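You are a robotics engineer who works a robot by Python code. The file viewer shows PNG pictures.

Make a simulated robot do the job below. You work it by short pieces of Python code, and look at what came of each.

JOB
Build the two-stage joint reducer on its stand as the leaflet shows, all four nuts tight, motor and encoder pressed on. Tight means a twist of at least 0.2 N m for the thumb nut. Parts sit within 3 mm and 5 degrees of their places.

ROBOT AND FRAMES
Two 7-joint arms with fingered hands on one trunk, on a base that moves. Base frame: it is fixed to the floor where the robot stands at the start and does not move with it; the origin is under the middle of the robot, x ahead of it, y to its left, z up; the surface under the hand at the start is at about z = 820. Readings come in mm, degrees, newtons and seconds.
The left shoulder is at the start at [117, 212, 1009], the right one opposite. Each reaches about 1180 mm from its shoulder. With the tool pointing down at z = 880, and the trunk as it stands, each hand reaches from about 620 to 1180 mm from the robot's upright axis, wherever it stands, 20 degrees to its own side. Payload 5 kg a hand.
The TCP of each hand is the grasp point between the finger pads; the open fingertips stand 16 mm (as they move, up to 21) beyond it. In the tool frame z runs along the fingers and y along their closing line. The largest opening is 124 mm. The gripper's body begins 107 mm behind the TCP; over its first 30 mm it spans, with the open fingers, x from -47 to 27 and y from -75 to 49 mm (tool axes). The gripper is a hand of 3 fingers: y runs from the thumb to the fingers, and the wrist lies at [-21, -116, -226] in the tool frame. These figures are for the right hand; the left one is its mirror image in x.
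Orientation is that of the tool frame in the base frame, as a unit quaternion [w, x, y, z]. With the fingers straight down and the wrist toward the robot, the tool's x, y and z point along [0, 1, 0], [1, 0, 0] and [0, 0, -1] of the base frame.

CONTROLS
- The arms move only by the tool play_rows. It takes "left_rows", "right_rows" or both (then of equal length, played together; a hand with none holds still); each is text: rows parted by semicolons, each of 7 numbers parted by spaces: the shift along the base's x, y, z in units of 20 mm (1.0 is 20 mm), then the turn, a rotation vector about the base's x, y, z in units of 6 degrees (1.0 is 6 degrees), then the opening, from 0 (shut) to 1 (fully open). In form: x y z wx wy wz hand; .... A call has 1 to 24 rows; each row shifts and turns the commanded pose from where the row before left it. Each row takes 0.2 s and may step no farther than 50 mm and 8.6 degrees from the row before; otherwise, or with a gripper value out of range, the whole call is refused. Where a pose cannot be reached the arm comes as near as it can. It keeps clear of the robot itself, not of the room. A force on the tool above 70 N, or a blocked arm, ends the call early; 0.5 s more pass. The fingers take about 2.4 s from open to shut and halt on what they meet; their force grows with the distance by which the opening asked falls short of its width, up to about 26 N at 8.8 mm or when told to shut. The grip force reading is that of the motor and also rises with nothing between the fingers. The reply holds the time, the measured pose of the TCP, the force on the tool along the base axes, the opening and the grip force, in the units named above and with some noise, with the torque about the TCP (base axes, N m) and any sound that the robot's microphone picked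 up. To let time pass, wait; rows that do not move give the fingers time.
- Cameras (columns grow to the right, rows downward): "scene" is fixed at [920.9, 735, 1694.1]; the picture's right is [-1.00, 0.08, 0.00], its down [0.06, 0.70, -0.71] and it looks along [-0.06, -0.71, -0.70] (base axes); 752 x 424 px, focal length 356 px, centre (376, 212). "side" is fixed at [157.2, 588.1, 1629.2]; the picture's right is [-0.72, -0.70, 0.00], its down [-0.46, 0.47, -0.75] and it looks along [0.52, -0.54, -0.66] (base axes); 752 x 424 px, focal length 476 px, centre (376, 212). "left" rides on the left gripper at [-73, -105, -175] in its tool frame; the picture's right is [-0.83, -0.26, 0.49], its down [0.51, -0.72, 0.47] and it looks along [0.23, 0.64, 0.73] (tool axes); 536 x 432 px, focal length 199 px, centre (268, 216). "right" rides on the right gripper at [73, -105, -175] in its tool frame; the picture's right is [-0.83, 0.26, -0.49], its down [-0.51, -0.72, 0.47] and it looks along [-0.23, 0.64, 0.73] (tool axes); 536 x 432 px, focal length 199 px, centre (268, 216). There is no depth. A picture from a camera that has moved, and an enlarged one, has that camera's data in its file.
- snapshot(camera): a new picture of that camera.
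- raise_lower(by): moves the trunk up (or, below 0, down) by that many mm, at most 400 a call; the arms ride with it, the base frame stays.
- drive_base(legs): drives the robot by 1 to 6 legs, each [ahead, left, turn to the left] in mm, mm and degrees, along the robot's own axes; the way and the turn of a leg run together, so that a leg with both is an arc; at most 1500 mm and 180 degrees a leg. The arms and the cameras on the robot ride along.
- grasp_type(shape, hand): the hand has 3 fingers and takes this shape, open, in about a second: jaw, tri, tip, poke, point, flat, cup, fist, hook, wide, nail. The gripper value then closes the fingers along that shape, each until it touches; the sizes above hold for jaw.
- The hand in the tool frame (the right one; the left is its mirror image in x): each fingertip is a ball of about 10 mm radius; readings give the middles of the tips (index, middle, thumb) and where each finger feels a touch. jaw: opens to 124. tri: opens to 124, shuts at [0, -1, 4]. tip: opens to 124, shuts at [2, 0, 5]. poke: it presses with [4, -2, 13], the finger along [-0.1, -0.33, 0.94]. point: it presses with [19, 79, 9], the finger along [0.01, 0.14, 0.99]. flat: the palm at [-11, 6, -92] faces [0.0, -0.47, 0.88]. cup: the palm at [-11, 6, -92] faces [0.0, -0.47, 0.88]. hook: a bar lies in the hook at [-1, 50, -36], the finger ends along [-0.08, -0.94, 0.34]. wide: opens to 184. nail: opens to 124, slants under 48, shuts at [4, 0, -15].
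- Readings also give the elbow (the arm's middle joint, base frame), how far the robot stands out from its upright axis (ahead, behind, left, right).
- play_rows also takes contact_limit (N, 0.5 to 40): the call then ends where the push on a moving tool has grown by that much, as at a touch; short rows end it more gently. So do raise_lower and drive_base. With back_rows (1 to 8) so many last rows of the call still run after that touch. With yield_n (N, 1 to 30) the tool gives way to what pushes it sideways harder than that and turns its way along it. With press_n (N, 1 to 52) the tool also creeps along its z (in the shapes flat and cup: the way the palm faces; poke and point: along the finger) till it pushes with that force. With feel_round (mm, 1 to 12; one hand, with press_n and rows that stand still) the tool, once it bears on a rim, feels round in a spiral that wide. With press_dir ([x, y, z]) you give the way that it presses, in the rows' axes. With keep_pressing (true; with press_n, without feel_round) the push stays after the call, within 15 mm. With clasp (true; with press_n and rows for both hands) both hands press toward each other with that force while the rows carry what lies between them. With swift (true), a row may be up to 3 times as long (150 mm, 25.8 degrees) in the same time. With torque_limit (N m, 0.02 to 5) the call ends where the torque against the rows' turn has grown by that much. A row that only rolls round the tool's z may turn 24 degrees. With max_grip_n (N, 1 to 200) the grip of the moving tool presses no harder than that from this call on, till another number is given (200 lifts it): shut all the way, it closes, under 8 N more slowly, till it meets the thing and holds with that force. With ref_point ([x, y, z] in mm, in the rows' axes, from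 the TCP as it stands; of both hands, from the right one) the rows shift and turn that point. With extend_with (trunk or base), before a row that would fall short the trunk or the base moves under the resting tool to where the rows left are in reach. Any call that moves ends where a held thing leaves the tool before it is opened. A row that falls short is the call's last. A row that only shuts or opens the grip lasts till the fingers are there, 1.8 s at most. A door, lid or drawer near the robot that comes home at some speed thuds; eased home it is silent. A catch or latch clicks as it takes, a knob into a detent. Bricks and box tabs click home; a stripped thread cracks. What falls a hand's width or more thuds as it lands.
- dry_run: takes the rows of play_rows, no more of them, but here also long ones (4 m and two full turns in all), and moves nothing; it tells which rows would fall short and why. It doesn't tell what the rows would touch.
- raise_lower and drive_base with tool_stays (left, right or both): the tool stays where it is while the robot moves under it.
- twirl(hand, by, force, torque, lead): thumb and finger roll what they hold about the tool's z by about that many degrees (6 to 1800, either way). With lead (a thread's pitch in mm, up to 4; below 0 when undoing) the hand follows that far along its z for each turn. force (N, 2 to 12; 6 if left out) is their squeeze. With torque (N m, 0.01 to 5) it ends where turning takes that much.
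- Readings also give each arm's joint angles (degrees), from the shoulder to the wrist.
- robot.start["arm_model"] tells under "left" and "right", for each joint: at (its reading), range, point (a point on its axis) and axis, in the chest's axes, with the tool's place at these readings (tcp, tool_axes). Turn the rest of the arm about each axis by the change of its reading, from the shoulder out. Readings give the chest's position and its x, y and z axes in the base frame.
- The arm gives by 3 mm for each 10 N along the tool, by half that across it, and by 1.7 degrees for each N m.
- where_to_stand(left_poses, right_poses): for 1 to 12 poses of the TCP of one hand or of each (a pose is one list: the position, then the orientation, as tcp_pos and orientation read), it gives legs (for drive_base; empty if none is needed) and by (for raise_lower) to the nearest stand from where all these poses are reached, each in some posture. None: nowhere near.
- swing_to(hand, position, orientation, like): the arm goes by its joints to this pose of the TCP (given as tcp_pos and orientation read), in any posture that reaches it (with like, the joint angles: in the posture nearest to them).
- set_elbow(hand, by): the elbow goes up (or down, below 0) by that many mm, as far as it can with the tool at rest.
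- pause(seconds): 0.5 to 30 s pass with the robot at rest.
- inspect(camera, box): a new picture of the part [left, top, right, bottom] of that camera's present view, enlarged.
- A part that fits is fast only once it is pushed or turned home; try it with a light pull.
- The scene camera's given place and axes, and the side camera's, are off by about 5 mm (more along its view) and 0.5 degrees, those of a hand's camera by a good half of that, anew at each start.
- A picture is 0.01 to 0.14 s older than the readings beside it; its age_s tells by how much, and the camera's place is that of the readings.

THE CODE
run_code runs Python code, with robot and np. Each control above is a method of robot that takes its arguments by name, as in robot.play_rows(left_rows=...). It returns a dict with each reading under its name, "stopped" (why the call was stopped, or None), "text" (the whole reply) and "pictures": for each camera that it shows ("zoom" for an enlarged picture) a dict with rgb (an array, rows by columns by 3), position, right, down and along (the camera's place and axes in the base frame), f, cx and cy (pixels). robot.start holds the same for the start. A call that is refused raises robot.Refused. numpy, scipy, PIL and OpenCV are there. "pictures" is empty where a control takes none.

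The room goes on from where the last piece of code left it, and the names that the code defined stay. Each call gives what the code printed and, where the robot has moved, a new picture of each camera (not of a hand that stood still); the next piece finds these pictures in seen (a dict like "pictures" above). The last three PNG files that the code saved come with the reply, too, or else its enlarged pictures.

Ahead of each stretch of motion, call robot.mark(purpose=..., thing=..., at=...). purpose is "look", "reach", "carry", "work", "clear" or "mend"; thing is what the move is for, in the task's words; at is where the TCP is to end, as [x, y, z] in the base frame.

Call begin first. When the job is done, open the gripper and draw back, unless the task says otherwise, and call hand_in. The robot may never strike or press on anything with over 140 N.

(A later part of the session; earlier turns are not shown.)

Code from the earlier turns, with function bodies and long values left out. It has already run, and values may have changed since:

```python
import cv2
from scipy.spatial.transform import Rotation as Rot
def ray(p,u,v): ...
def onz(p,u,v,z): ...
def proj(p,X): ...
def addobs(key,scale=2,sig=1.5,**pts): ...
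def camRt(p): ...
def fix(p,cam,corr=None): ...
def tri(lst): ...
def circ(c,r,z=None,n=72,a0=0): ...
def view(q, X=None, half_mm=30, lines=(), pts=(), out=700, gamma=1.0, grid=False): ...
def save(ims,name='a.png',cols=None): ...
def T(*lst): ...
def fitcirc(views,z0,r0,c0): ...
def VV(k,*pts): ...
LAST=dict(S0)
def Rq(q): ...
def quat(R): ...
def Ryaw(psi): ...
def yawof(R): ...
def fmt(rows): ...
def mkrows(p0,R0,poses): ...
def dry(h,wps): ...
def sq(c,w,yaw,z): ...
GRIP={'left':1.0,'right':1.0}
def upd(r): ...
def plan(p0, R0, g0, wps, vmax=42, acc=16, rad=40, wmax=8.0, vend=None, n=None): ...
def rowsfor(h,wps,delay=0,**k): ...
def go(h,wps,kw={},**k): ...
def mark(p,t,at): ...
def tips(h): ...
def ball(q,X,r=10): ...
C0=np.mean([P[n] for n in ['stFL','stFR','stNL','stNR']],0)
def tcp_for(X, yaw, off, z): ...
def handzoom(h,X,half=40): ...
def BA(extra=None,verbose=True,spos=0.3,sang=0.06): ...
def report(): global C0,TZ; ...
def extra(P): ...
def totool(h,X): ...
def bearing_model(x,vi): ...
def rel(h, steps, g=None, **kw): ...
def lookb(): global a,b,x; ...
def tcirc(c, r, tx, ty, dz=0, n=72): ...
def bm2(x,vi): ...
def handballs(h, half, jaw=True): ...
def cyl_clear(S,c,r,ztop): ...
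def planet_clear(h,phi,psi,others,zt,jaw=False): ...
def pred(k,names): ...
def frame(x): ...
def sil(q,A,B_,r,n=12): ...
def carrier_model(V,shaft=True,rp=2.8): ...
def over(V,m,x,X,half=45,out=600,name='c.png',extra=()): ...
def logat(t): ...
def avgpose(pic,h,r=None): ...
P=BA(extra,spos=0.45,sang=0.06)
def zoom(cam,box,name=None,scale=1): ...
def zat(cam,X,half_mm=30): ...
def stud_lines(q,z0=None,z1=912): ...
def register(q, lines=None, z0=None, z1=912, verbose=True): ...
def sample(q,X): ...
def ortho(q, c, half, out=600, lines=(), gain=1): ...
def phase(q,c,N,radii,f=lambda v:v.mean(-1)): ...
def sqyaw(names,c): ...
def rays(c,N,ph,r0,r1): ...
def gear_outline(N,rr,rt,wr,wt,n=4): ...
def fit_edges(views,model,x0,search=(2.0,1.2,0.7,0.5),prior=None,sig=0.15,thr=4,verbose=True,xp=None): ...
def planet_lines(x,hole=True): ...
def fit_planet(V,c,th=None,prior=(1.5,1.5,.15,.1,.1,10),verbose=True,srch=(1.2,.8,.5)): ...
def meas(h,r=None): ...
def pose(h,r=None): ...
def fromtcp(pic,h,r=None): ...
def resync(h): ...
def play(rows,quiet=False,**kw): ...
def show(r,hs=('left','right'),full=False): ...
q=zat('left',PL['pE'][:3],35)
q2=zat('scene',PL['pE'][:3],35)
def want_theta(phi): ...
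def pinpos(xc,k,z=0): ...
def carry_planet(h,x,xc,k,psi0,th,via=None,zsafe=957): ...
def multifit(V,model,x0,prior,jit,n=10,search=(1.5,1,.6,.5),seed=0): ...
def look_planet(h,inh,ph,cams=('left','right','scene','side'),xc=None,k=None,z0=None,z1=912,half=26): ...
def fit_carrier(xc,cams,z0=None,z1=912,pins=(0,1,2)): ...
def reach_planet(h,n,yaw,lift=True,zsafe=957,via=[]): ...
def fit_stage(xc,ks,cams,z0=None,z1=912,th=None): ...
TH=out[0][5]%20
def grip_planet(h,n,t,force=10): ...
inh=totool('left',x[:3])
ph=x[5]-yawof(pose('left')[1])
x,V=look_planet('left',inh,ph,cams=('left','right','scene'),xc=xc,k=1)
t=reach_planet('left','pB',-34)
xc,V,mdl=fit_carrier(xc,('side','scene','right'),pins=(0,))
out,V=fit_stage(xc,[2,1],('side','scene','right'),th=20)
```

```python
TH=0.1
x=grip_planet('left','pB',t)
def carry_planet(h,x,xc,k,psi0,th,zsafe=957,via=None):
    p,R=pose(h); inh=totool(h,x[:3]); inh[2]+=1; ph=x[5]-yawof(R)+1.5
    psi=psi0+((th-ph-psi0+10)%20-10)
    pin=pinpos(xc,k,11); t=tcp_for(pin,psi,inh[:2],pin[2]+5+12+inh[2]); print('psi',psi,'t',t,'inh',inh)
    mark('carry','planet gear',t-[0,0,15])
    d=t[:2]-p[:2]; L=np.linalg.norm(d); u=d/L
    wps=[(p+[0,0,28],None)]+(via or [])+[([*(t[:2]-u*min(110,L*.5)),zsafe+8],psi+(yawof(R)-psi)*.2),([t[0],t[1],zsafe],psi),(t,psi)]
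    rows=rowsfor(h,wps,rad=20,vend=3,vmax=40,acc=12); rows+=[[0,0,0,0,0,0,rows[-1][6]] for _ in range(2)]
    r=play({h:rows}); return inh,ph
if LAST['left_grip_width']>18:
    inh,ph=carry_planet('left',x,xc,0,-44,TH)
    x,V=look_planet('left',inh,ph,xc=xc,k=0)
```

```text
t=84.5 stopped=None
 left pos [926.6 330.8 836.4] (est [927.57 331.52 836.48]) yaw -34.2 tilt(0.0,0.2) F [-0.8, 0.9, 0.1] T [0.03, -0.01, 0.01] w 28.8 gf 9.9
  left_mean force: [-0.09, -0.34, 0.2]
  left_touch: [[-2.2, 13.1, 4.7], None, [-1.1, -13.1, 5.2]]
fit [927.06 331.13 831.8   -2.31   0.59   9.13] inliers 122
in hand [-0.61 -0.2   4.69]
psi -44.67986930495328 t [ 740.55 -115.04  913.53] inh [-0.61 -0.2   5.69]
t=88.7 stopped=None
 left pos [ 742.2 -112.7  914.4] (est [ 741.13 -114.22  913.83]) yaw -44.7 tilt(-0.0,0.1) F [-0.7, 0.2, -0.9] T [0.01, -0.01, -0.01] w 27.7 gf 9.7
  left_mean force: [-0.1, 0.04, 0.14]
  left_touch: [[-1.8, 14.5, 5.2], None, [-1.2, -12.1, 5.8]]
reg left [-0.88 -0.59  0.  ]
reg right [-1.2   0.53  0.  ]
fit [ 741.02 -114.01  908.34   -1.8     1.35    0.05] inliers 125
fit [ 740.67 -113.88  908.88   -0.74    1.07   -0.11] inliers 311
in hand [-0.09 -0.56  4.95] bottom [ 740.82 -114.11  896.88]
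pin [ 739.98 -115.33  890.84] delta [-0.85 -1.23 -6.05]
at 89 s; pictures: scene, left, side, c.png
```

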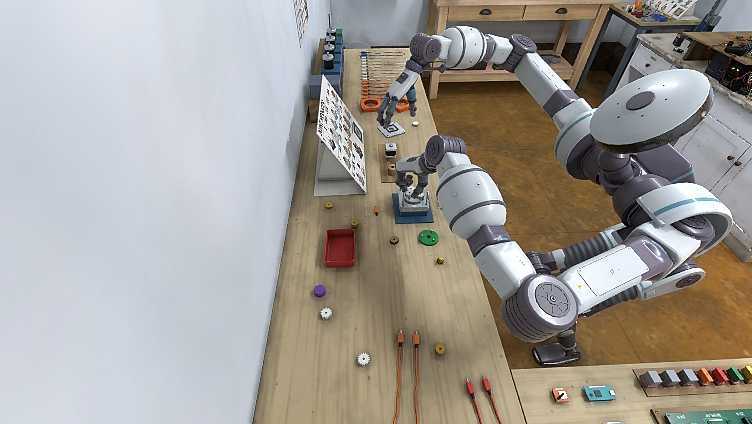

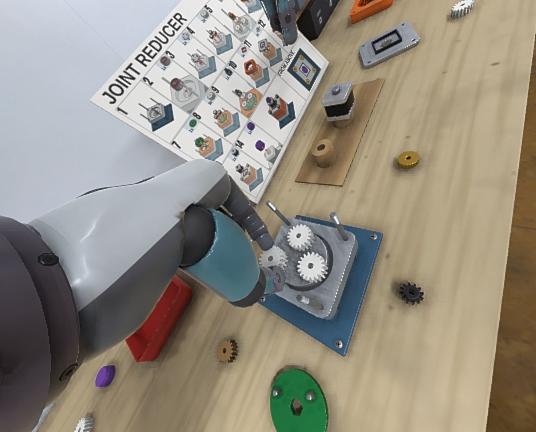

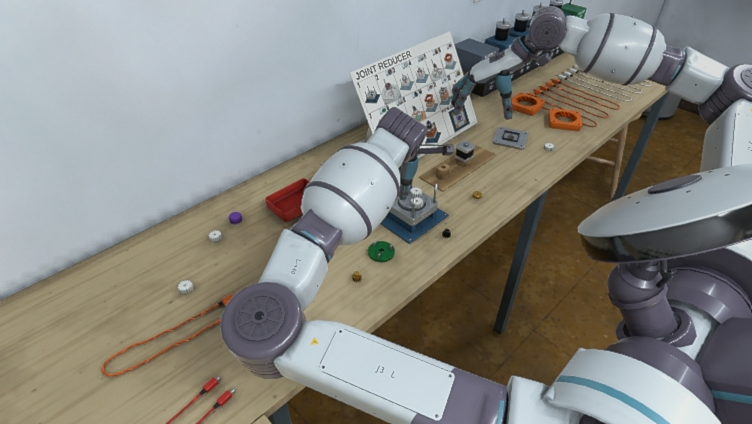

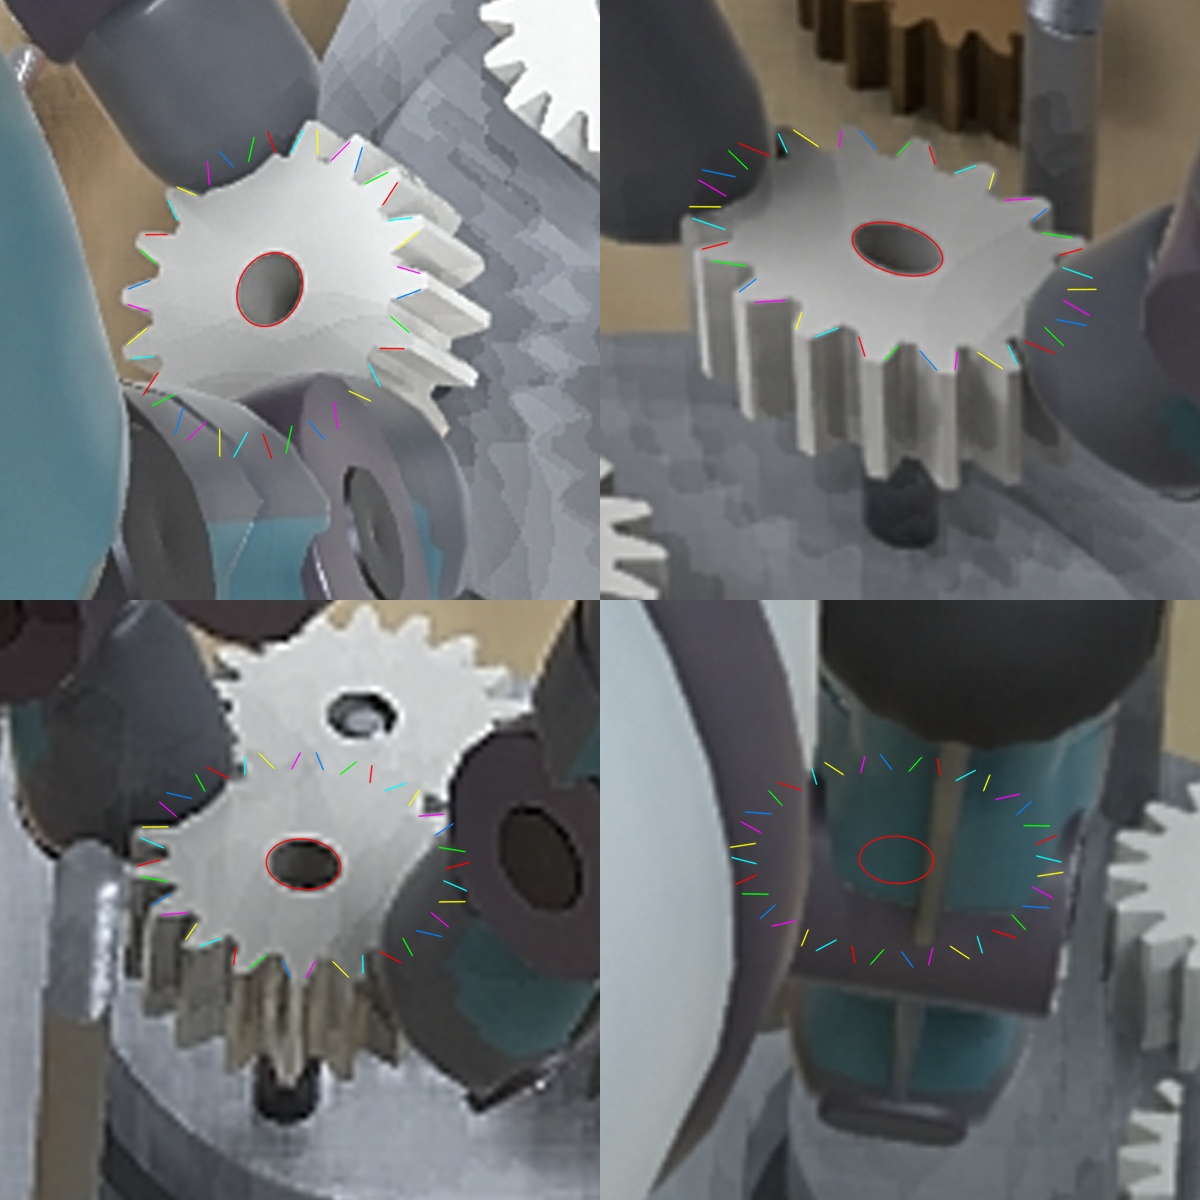

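```python
inh=totool('left',x[:3]); ph=x[5]-yawof(pose('left')[1])
r=rel('left',[(-0.2,-0.4,-1.5,0)]*2+[(0,0,-1.2)]*5+[(0,0,-2)]*2+[(0,0,-1.4),(0,0,-0.6)],contact_limit=3)
x,V=look_planet('left',inh,ph,cams=('left','right','scene'),xc=xc,k=0)
V=[V[0],V[1],zat('side',xc[:3]+[0,0,10],45)]
o2=[multifit(V,lambda x,vi:planet_lines(x),o,(2,2,2,2,2,20),np.array([.8,.8,.3,0,0,3]),n=4) for o in out]
def stage_phase(pl,rho=None):
    c=np.mean([o[:2] for o in pl],0); phi=np.degrees(np.angle(sum(np.exp(3j*np.arctan2(*(o[:2]-c)[::-1])) for o in pl)))/3%120
    e=[((o[5]-want_theta(phi))+10)%20-10 for o in pl]
    print('centre',c,'phi',phi,'theta',[o[5]%20 for o in pl],'error to ring mesh',np.round(e,1)); return c,phi
stage_phase(o2+[x])
```

```text
t=91.1 stopped=None
 left pos [ 740.7 -115.6  898.3] (est [ 740.72 -115.22  898.65]) yaw -44.7 tilt(-0.0,0.1) F [-0.1, 1.5, -0.3] T [0.03, 0.0, -0.01] w 27.7 gf 10.0
  left_touch: [[-2.1, 14.0, 4.8], None, [-1.0, -12.1, 5.3]]
reg left [-0.64  0.01  0.  ]
reg right [-1.15  0.48  0.  ]
fit [ 740.18 -116.88  893.83   -3.87    0.06   20.17] inliers 125
fit [ 739.92 -116.74  894.65   -2.5     0.01   19.63] inliers 277
in hand [-1.64  0.5   3.99] bottom [ 740.44 -116.74  882.66]
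pin [ 739.98 -115.33  890.84] delta [-0.47  1.4   8.17]
fit [ 727.33 -152.87  891.66   -0.36    0.01   18.  ] inliers 370
fit [ 702.08 -123.23  891.75   -0.23    0.12   18.  ] inliers 352
centre [ 723.11 -130.94] phi 40.3174958565814 theta [np.float64(17.998445004856258), np.float64(18.002518471859055), np.float64(19.630109700133293)] error to ring mesh [0.4 0.4 2. ]
at 91 s; pictures: scene, left, side, c.png
```

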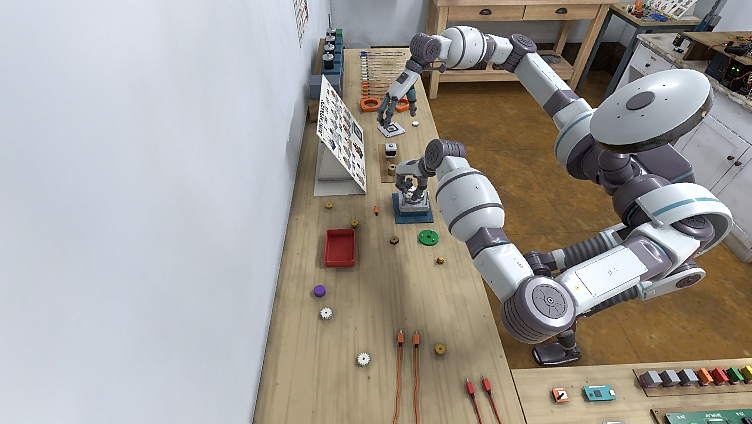

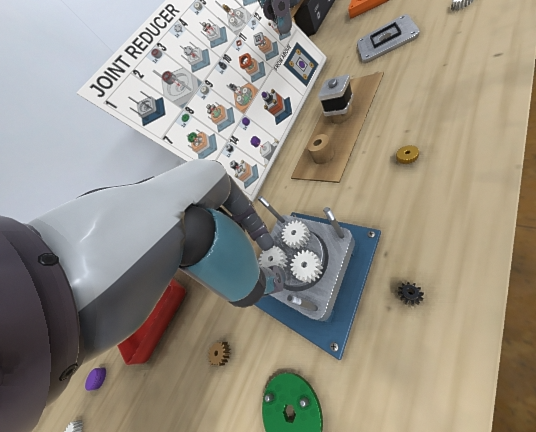

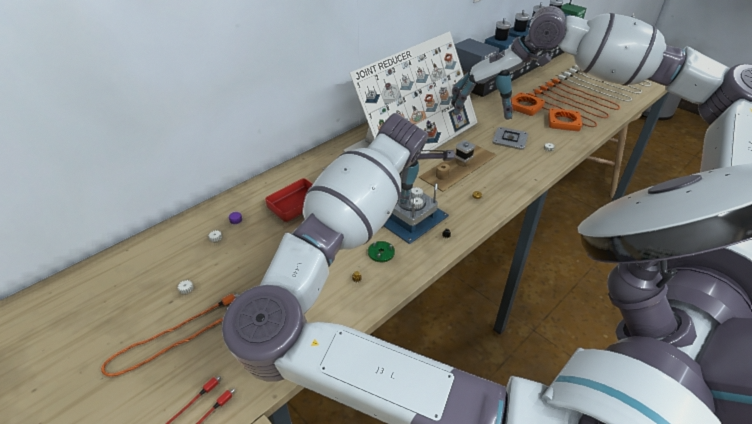

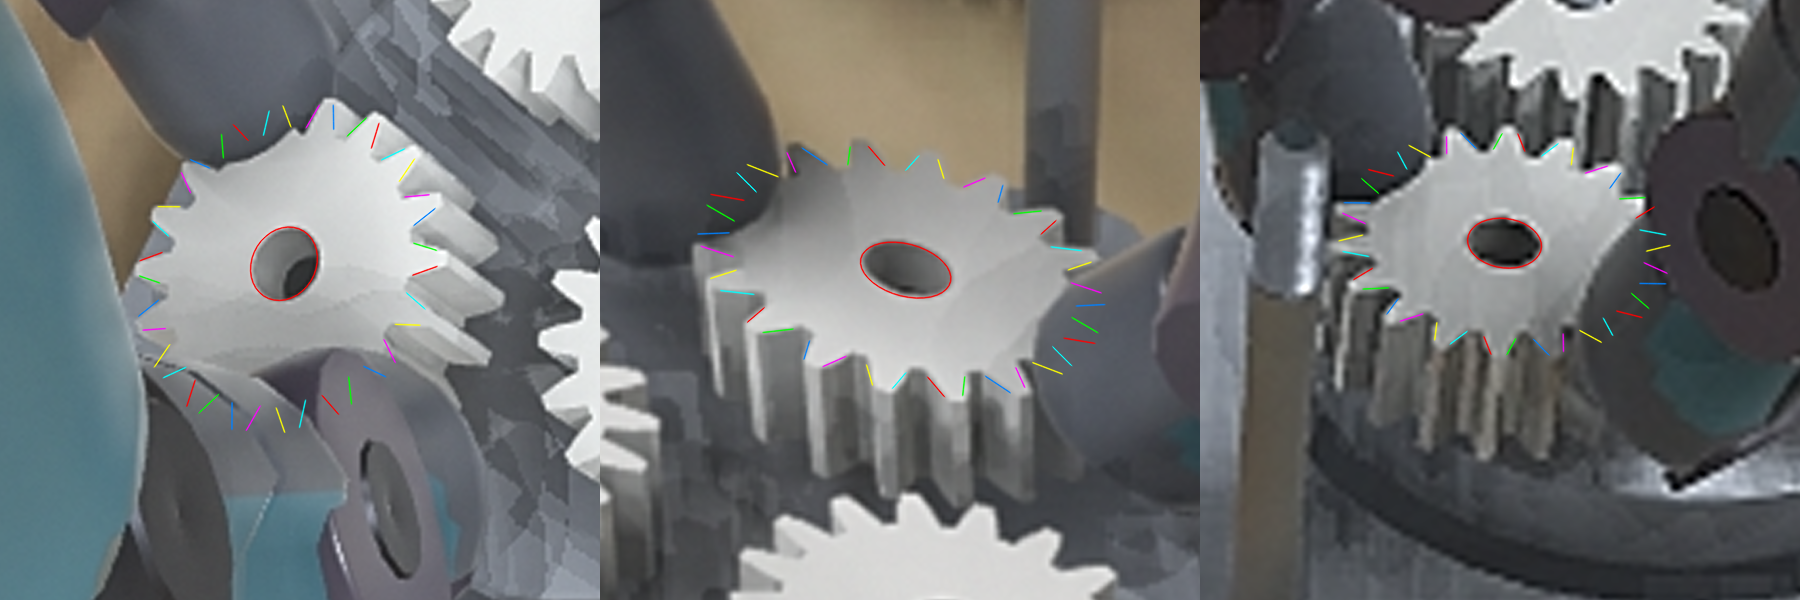

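```python
def hexlines(x,af,dz=0,pol=None,n=7):
    Rm=frame(x).as_matrix(); c=np.array(x[:3]); rc=af/np.sqrt(3); L=[]
    for k in range(6):
        A=rc*np.array([np.cos(k*np.pi/3),np.sin(k*np.pi/3),0]);B_=rc*np.array([np.cos((k+1)*np.pi/3),np.sin((k+1)*np.pi/3),0]); t=np.linspace(.15,.85,n)[:,None]
        L.append((c+(A+(B_-A)*t+[0,0,dz])@Rm.T,pol))
    return L
r=rel('left',[(0,0.2,-1.0,-1),(0,0.2,-1.0,-1),(0,0,0,0,0.29)],quiet=True)
mark('clear','planet gear',[*pose('left')[0][:2],957])
p,R=pose('left'); t=tcp_for(P['sun'],-25,(-1,-0.5),846)
mark('reach','brass sun gear',t)
r=go('left',[([p[0],p[1],957],None),([700,-20,960],-35,0.27),([t[0],t[1],885],-25,0.26),(t+[0,0,12],-25,0.26)],rad=22,vend=4,acc=12)
out,V=fit_stage([*C0[:2],879.5,0,0,40.3],[2,1,0],('side','scene','right'),th=18); cst,phi=stage_phase(out)
q=zat('left',P['sun'],25); q2=zat('scene',P['sun'],25); q3=zat('side',P['sun'],25)
save([ortho(k,P['sun'],16,500,[l for l,_ in hexlines([*P['sun'],0,0,5],11.5)]) for k in(q,q2,q3)],'a.png')
```

```text
t=95.9 stopped=None
 left pos [674.7 110.7 856.4] (est [674.89 110.49 857.44]) yaw -25.2 tilt(0.1,0.1) F [0.6, 0.3, -0.1] T [-0.03, -0.02, 0.0] w 30.7 gf 0.1
Traceback (most recent call last):
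  File "code60", line 13, in <module>
    out,V=fit_stage([*C0[:2],879.5,0,0,40.3],[2,1,0],('side','scene','right'),th=18); cst,phi=stage_phase(out)
          ~~~~~~~~~^^^^^^^^^^^^^^^^^^^^^^^^^^^^^^^^^^^^^^^^^^^^^^^^^^^^^^^^^^^^^^^^^
  File "code53", line 16, in fit_stage
    V=[register(zat(c_,xc[:3]+[0,0,10],62),z0=z0,z1=z1,verbose=False) for c_ in cams]; out=[]
                ~~~^^^^^^^^^^^^^^^^^^^^^^^
  File "code41", line 18, in zat
    q=fix(base,cam); uv=proj(q,X)[0]; d=(np.array(X)-q['position'])@q['along']
                        ~~~~^^^^^
  File "code5", line 13, in proj
    X=np.atleast_2d(X)-p['position']
      ~~~~~~~~~~~~~~~~^~~~~~~~~~~~~~
ValueError: operands could not be broadcast together with shapes (1,6) (3,)
at 96 s; pictures: scene, left, side
```

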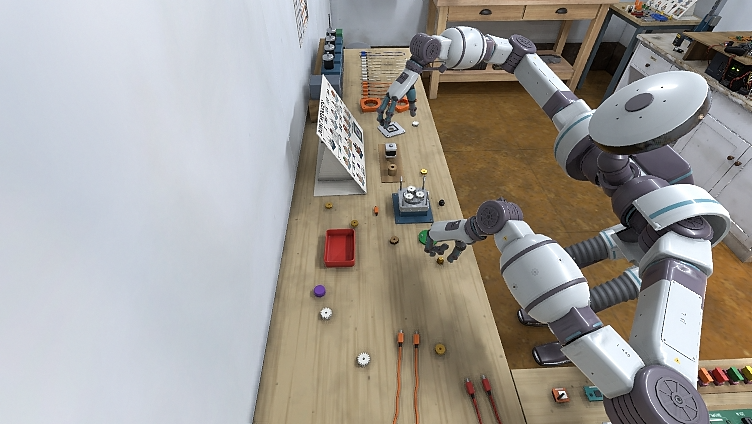

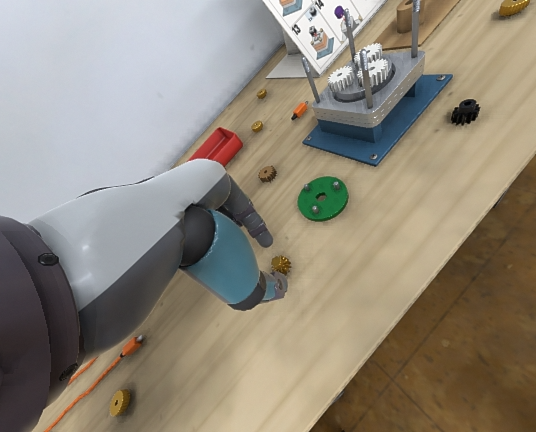

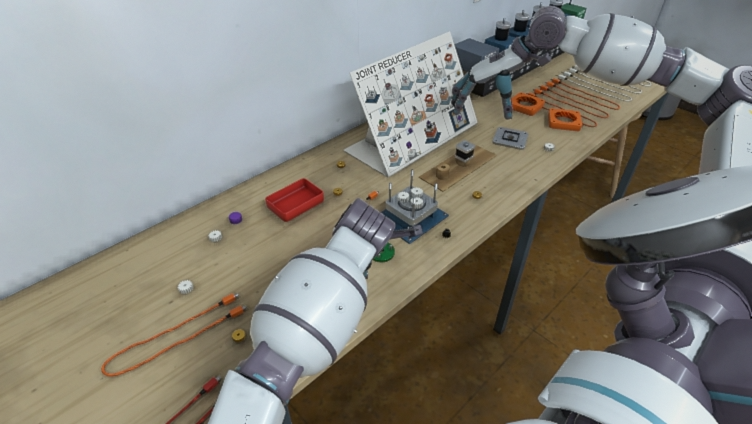

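```python
out,V=fit_stage(np.array([*C0[:2],879.5,0,0,40.3]),[2,1,0],('side','scene','right'),th=18); cst,phi=stage_phase(out)
q=zat('left',P['sun'],25); q2=zat('scene',P['sun'],25)
Cg=np.mean([P[n] for n in ('gF','gR','gL')],0); q3=zat('left',Cg,40); print(Cg)
save([ortho(k,P['sun'],16,600,[l for l,_ in hexlines([*P['sun'],0,0,5],11.5)]) for k in(q,q2)]+[ortho(q3,np.array([*Cg[:2],827.6]),34,600,[l for l,_ in hexlines([*Cg[:2],827.6,0,0,-2.5],12.6)]+[circ(Cg,32)])],'a.png')
```

```text
fit [ 727.31 -152.74  891.67   -0.22    0.15   17.72] inliers 417
fit [ 702.3  -122.96  891.69   -0.02    0.09   17.83] inliers 392
fit [ 740.37 -116.05  891.68   -0.18    0.13   18.4 ] inliers 406
centre [ 723.33 -130.58] phi 40.24270493507588 theta [np.float64(17.724781357244503), np.float64(17.83107307495455), np.float64(18.39754208886797)] error to ring mesh [-0.   0.1  0.7]
[691.48  12.57 837.68]
at 96 s; pictures: c.png, a.png
```

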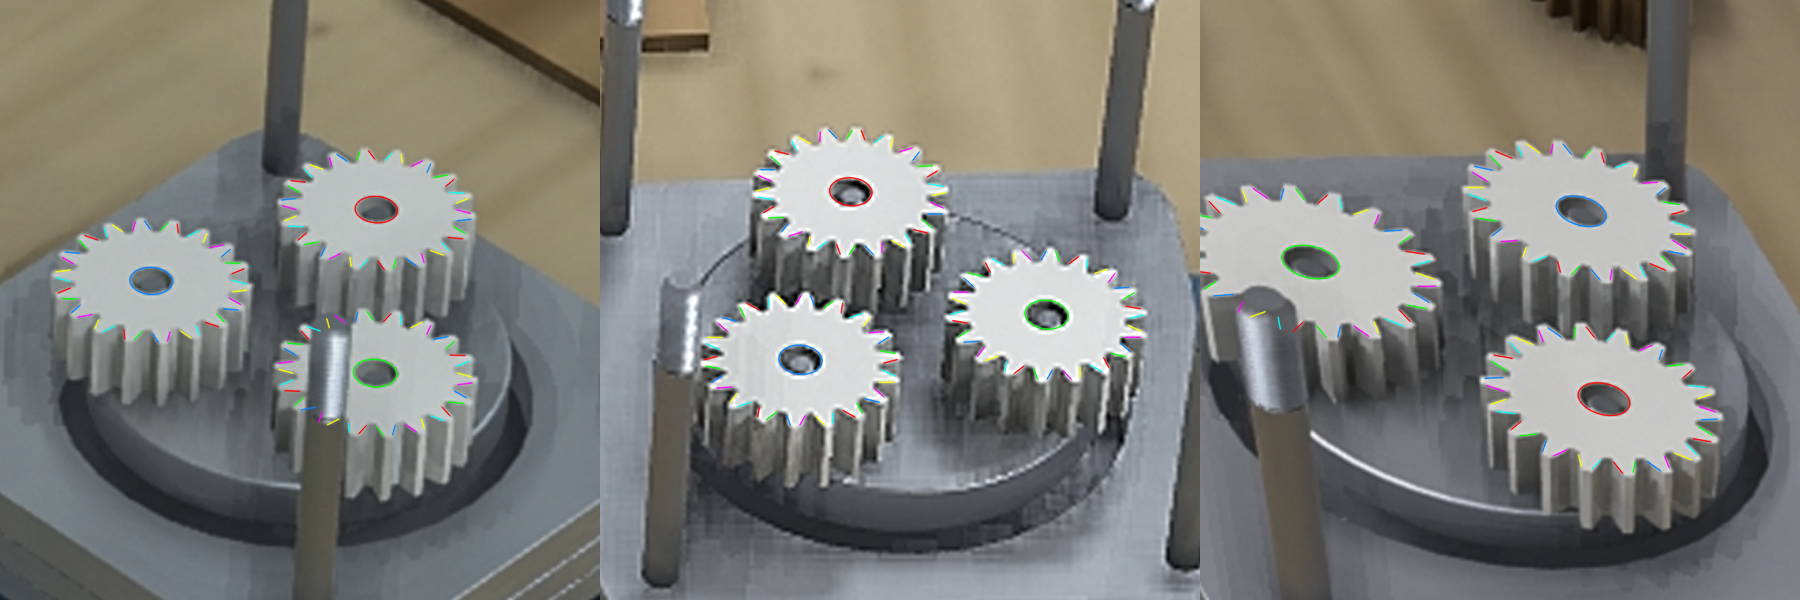

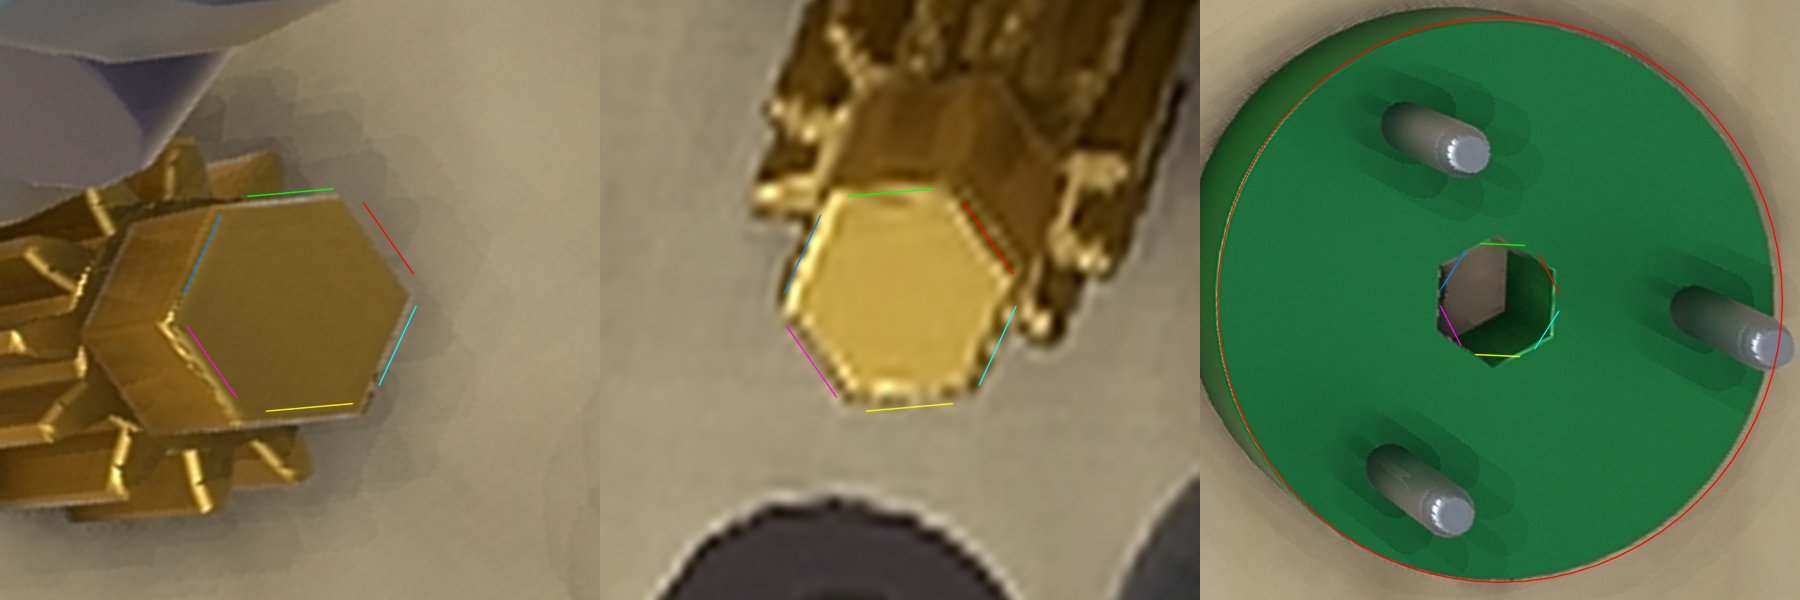

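```python
t=tcp_for(P['sun'],-25,(-1,-0.8),845.8)
p,R=pose('left'); d=t-p
r=rel('left',[(d[0]/2,d[1]/2,d[2]*.3,0,0.26),(d[0]/2,d[1]/2,d[2]*.35,0,0.25),(0,0,d[2]*.25,0,0.24),(0,0,d[2]*.1,0,0.22),(0,0,0,0,0.2),(0,0,0,0,0.0),(0,0,0,0,0.0)],max_grip_n=10)
print(LAST['left_fingertips'])
V=[zat('left',P['sun'],25),zat('scene',P['sun'],25),zat('right',P['sun'],25)]
over(V,lambda x,i:hexlines(x,12),[*P['sun'],0,0,5],P['sun']-[0,0,5],25)
```

```text
t=98.6 stopped=None
 left pos [675.6 111.3 846.7] (est [675.38 110.62 846.12]) yaw -24.8 tilt(0.2,0.1) F [-0.8, 0.1, 0.0] T [0.01, 0.04, 0.03] w 6.3 gf 9.4
  left_mean force: [0.06, 0.09, 0.35]
  left_touch: [[-1.7, 3.8, 6.0], None, [-2.7, -9.2, 5.2]]
[[-2.9, 11.7, 4.8], [12.5, -4.1, -65.4], [0.7, -16.3, 3.0]]
at 99 s; pictures: scene, left, side, c.png
```

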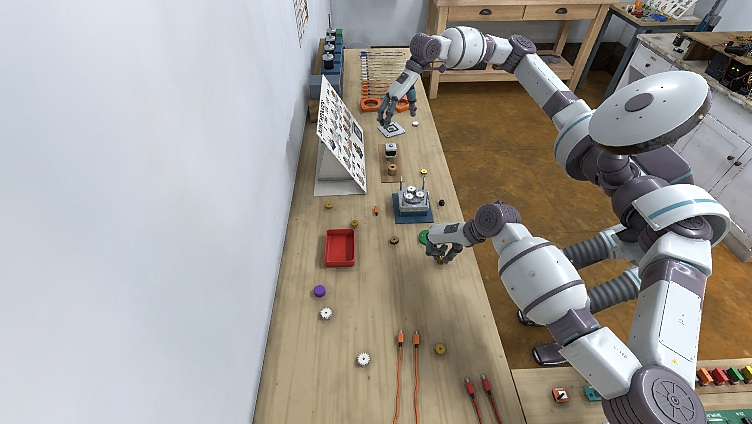

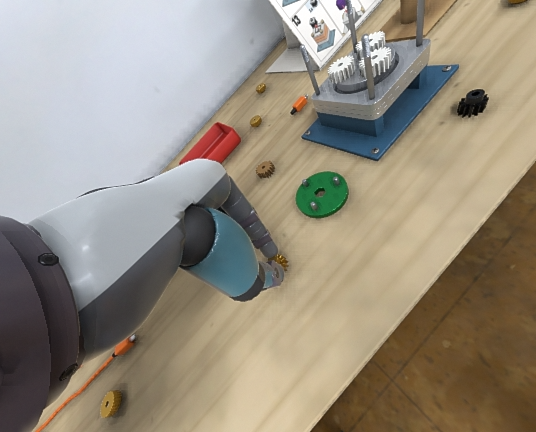

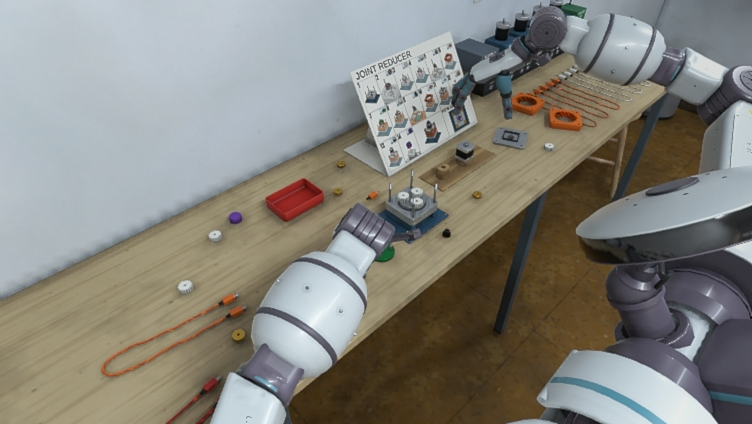

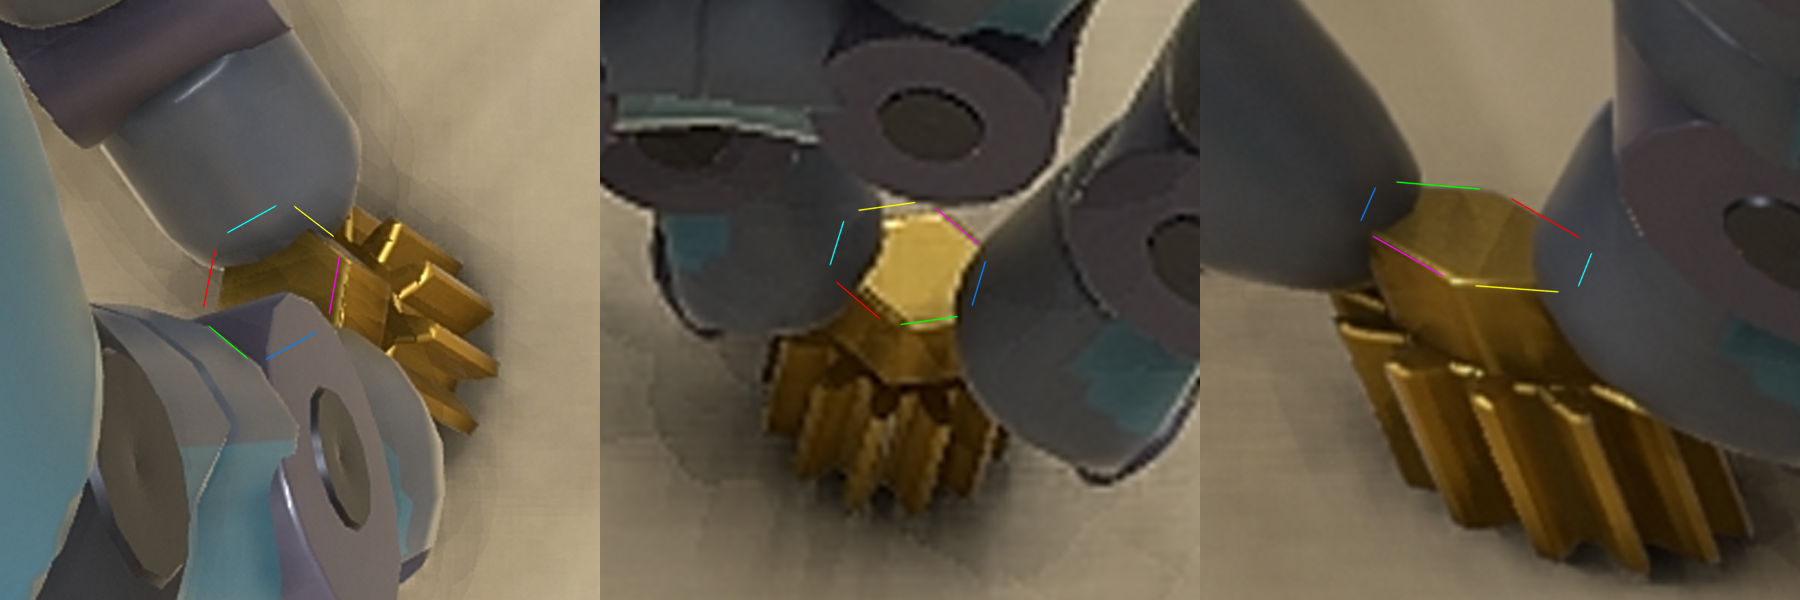

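```python
from scipy.optimize import minimize
def prism(poly,z0,z1): poly=np.array(poly,float); return np.vstack([np.c_[poly,np.full(len(poly),z0)],np.c_[poly,np.full(len(poly),z1)]])
def ngon(r,n,a0=0): a=np.radians(a0)+np.arange(n)*2*np.pi/n; return np.stack([r*np.cos(a),r*np.sin(a)],1)
def teeth(N,rr,rt,wr,wt,z0,z1):
    out=[]
    for k in range(N):
        a=2*np.pi*k/N; Rm=np.array([[np.cos(a),-np.sin(a)],[np.sin(a),np.cos(a)]]); r0=np.sqrt(rr**2-wr**2)
        out.append(prism(np.array([[r0,-wr],[rt,-wt],[rt,wt],[r0,wr]])@Rm.T,z0,z1))
    return out
SUN=teeth(12,7.1,10.4,1.35,0.45,-20.7,-8.7)+[prism(ngon(7.1,24),-20.7,-8.7),prism(ngon(12/3**.5,6),-8.7,0)]
def render(k,parts,x):
    Rm=frame(x).as_matrix(); im=np.zeros(k['rgb'].shape[:2],np.uint8)
    for pt in parts:
        w=proj(k,np.array(x[:3])+pt@Rm.T)-.5; hull=cv2.convexHull(np.round(w*16).astype(np.int32))
        cv2.fillConvexPoly(im,hull,255,cv2.LINE_8,4)
    return im>0
def yellow(im):
    v=im.astype(float); r,g,b=v[...,0],v[...,1],v[...,2]
    return ((r-b)/(r+8)>0.50)&(g>0.5*r)
def silfit(V,parts,x0,X,half,seg,prior,bgseg=None,out=300,wbg=1.0,tries=3,gamma=1):
    K=[view(k,X,half,out=out)[1] for k in V]; M=[seg(k['rgb']) for k in K]
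    M=[cv2.morphologyEx(m.astype(np.uint8),cv2.MORPH_OPEN,np.ones((2,2),np.uint8))>0 for m in M]
    Bg=[(bgseg(k['rgb'])&~m) if bgseg else np.zeros_like(m) for k,m in zip(K,M)]
    px=(2*half/out)**2; x0=np.array(x0,float); pr=np.array(prior,float)
    def cost(u):
        x=x0+u*pr; c=0
        for k,m,bg in zip(K,M,Bg):
            s=render(k,parts,x); c+=((m&~s).sum()+wbg*(bg&s).sum()+0.15*(s&~m&~bg).sum())*px
        return c+0.5*(u**2).sum()
    best=None; u=np.zeros(len(x0))
    for i in range(tries):
        sm=np.vstack([u]+[u+np.eye(len(u))[j]*(0.6/(1+i))*(-1)**i for j in range(len(u))])
        s=minimize(cost,u,method='Nelder-Mead',options=dict(initial_simplex=sm,maxfev=350,xatol=.01,fatol=.02)); u=s.x
    x=x0+u*pr; print('silhouette fit',x,'cost %.1f'%s.fun)
    ims=[]
    for k in V:
        im,kk=view(k,X,half,out=600,gamma=gamma); s_=render(kk,parts,x).astype(np.uint8); cs,_=cv2.findContours(s_,cv2.RETR_LIST,cv2.CHAIN_APPROX_NONE); cv2.drawContours(im,cs,-1,(255,0,0),1); ims.append(im)
    save(ims,'c.png',2 if len(V)==4 else None); return x
def bright(im): return im.astype(float).mean(-1)>125
xs=silfit(V,SUN,[*(P['sun']+[-1.2,0,0]),0,0,5],P['sun']-[0,0,9],22,yellow,[1.5,1.5,.3,2,2,4],bright)
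print(totool('left',xs[:3]))
```

```text
silhouette fit [674.05 110.25 840.02  -0.42   0.21   6.43] cost 112.0
[-0.91 -1.06  6.09]
at 99 s; pictures: c.png
```

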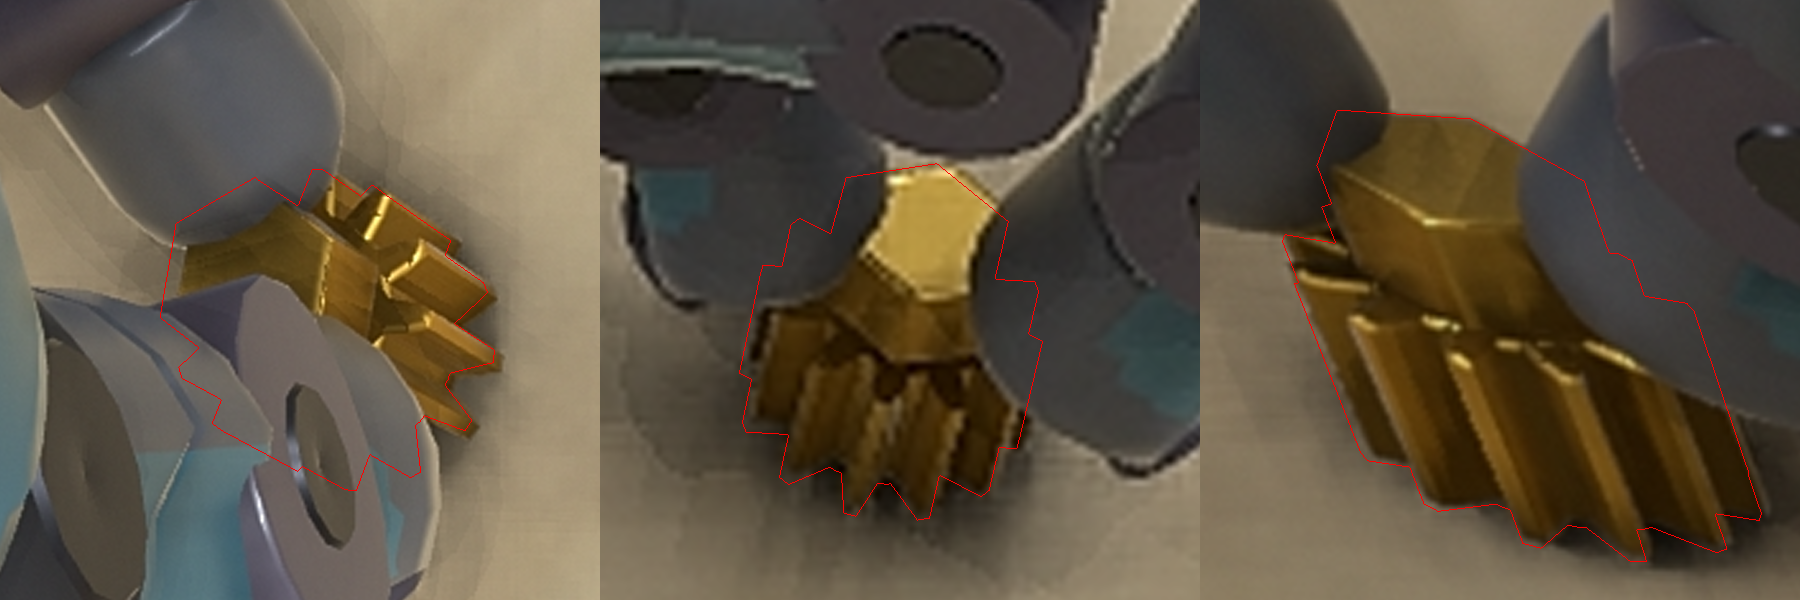

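```python
thm=np.mean([o[5] for o in out]); SIG=(phi+((180-18*(thm-phi))%360)/12)%30; print(SIG)
p,R=pose('left'); inh=np.array([-1.0,-1.6,6.0]); phs=5.5-yawof(R); psi=SIG-phs; print(psi)
t=tcp_for(cst,psi,inh[:2],891.7+5+20.7+inh[2])
mark('carry','brass sun gear',t-[0,0,15])
rows=rowsfor('left',[(p+[0,0,30],None),([700,0,972],-8),([t[0],t[1],970],psi),(t,psi)],rad=20,vend=3,vmax=40,acc=12); rows+=[[0,0,0,0,0,0,0]]*2
r=play({'left':rows}); print(t)
def look_sun(parts=SUN,seg=yellow,cams=('left','scene','right'),h='left',z0=None,z1=912,bg=bright,gamma=1,pr=[2,2,1.5,3,3,4]):
    p,R=meas(h); X=p+R.apply(inh)
    V=[register(zat(c_,X-[0,0,14],62),z0=z0,z1=z1) if c_ in('left','right') else zat(c_,X-[0,0,9],30) for c_ in cams]
    x=silfit(V,parts,[*X,0,0,phs+yawof(R)],X-[0,0,9],22,seg,pr,bg,gamma=gamma)
    bot=x[:3]+frame(x).apply([0,0,parts[0][:,2].min()]); print('bottom',bot,'to centre',cst-bot[:2],'in hand',totool(h,x[:3])); return x,V,bot
xs,V,bot=look_sun()
```

```text
28.63006407715619
-1.7857567307254847
t=101.6 stopped=None
 left pos [ 726.7 -129.6  922.4] (est [ 725.57 -129.62  923.05]) yaw -1.6 tilt(-0.2,-0.2) F [0.4, 0.0, -1.0] T [0.01, -0.02, -0.01] w 6.3 gf 10.1
  left_mean force: [-0.06, -0.03, -0.09]
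  left_touch: [[-1.9, 3.8, 5.9], None, [-1.2, -9.4, 6.3]]
[ 724.96 -129.63  923.4 ]
reg left [-0.44 -0.43  0.  ]
reg right [-1.02  0.42  0.  ]
silhouette fit [ 723.26 -131.37  917.44   -2.16   -0.79   30.87] cost 94.2
bottom [ 724.04 -131.08  896.75] to centre [-0.71  0.5 ] in hand [-1.8  -2.25  5.62]
at 102 s; pictures: scene, left, side, c.png
```

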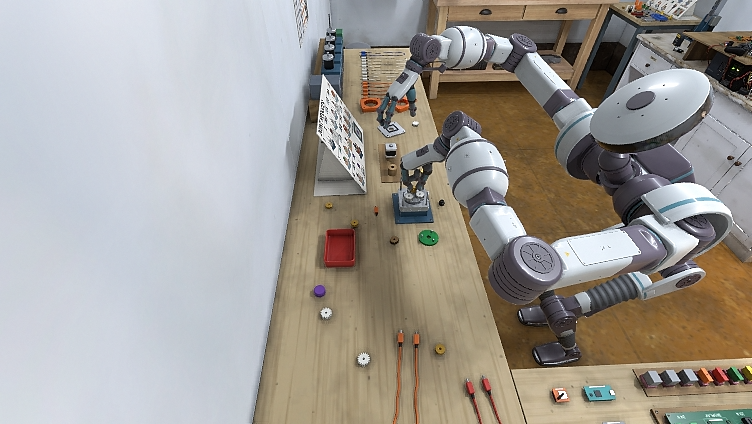

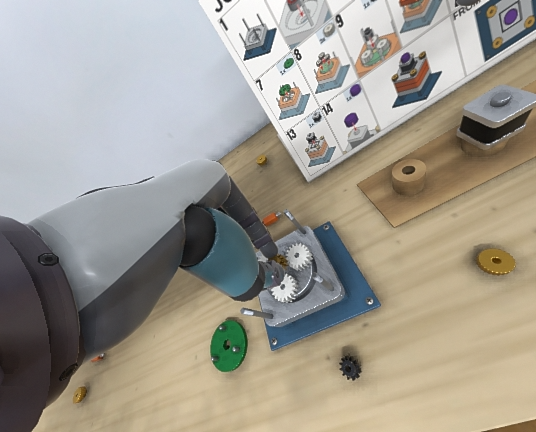

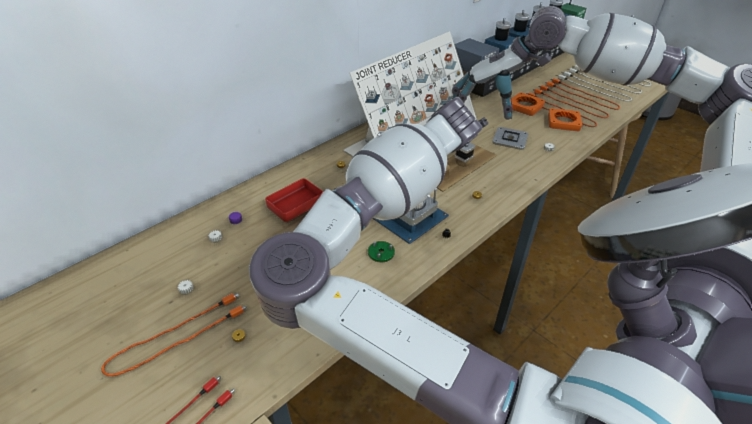

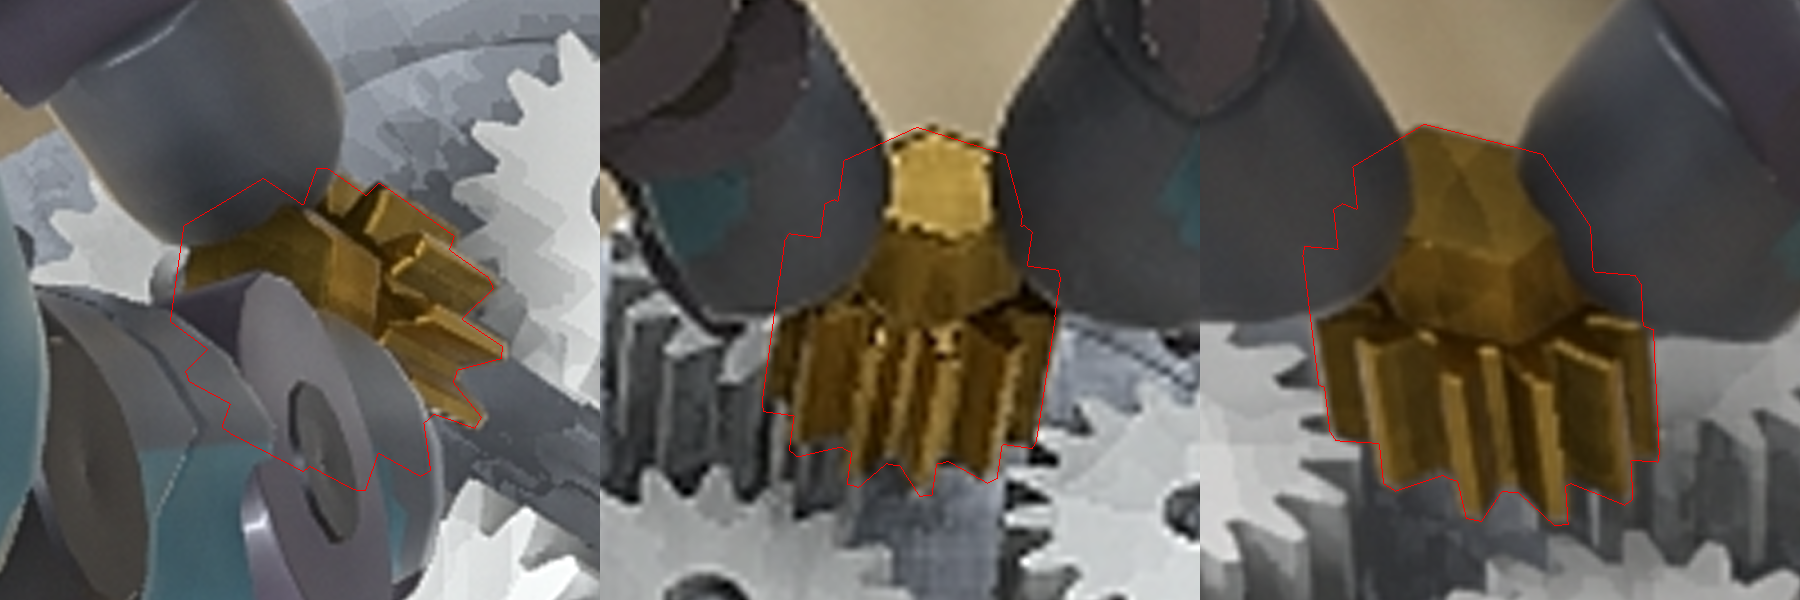

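```python
def xform_rows(h,pivot,dpos,rotvec_deg,n,g=None):
    p,R=pose(h); g=GRIP[h] if g is None else g; pivot=np.array(pivot,float); poses=[]
    for s in np.arange(1,n+1)/n:
        Q=Rot.from_rotvec(np.radians(np.array(rotvec_deg,float))*s); poses.append((pivot+np.array(dpos)*s+Q.apply(p-pivot),Q*R,g))
    return mkrows(p,R,poses)
def untilt(x): return np.array([x[4],-x[3],0.])
def still(h,n,g=None): return [[0,0,0,0,0,0,GRIP[h] if g is None else g] for _ in range(n)]
def down(h,steps,g=None): return [[0,0,-s/20,0,0,0,GRIP[h] if g is None else g] for s in steps]
d=cst-bot[:2]
r=play({'left':xform_rows('left',bot,[d[0]*.6,d[1],-3.8],untilt(xs)*.8+[0,0,SIG-xs[5]],3)+still('left',2)})
inh=np.array([-1.5,-2.8,5.5]); phs=xs[5]+1.6
xs,V,bot=look_sun()
```

```text
t=103.2 stopped=stopped in row 5 (left hand): the held thing left the tool; the commanded pose is now the measured one
 left pos [ 726.4 -130.7  919.9] (est [ 726.4 -130.7  919.9]) yaw -4.1 tilt(-1.9,-0.7) F [-0.7, -0.3, 0.6] T [-0.02, -0.01, 0.04] w 0.0 gf 3.8
  left_mean force: [0.05, 0.31, -0.45]
  stopped in row 5 (left hand): the held thing left the tool; the commanded pose is now the measured one
reg left [-0.76  0.67  0.  ]
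reg right [-1.16  0.5  -0.  ]
silhouette fit [ 724.03 -129.75  908.46   -0.73    4.97   28.84] cost 263.8
bottom [ 724.29 -131.54  887.83] to centre [-0.96  0.96] in hand [ 0.94 -2.07 11.5 ]
at 103 s; pictures: scene, left, side, c.png
```

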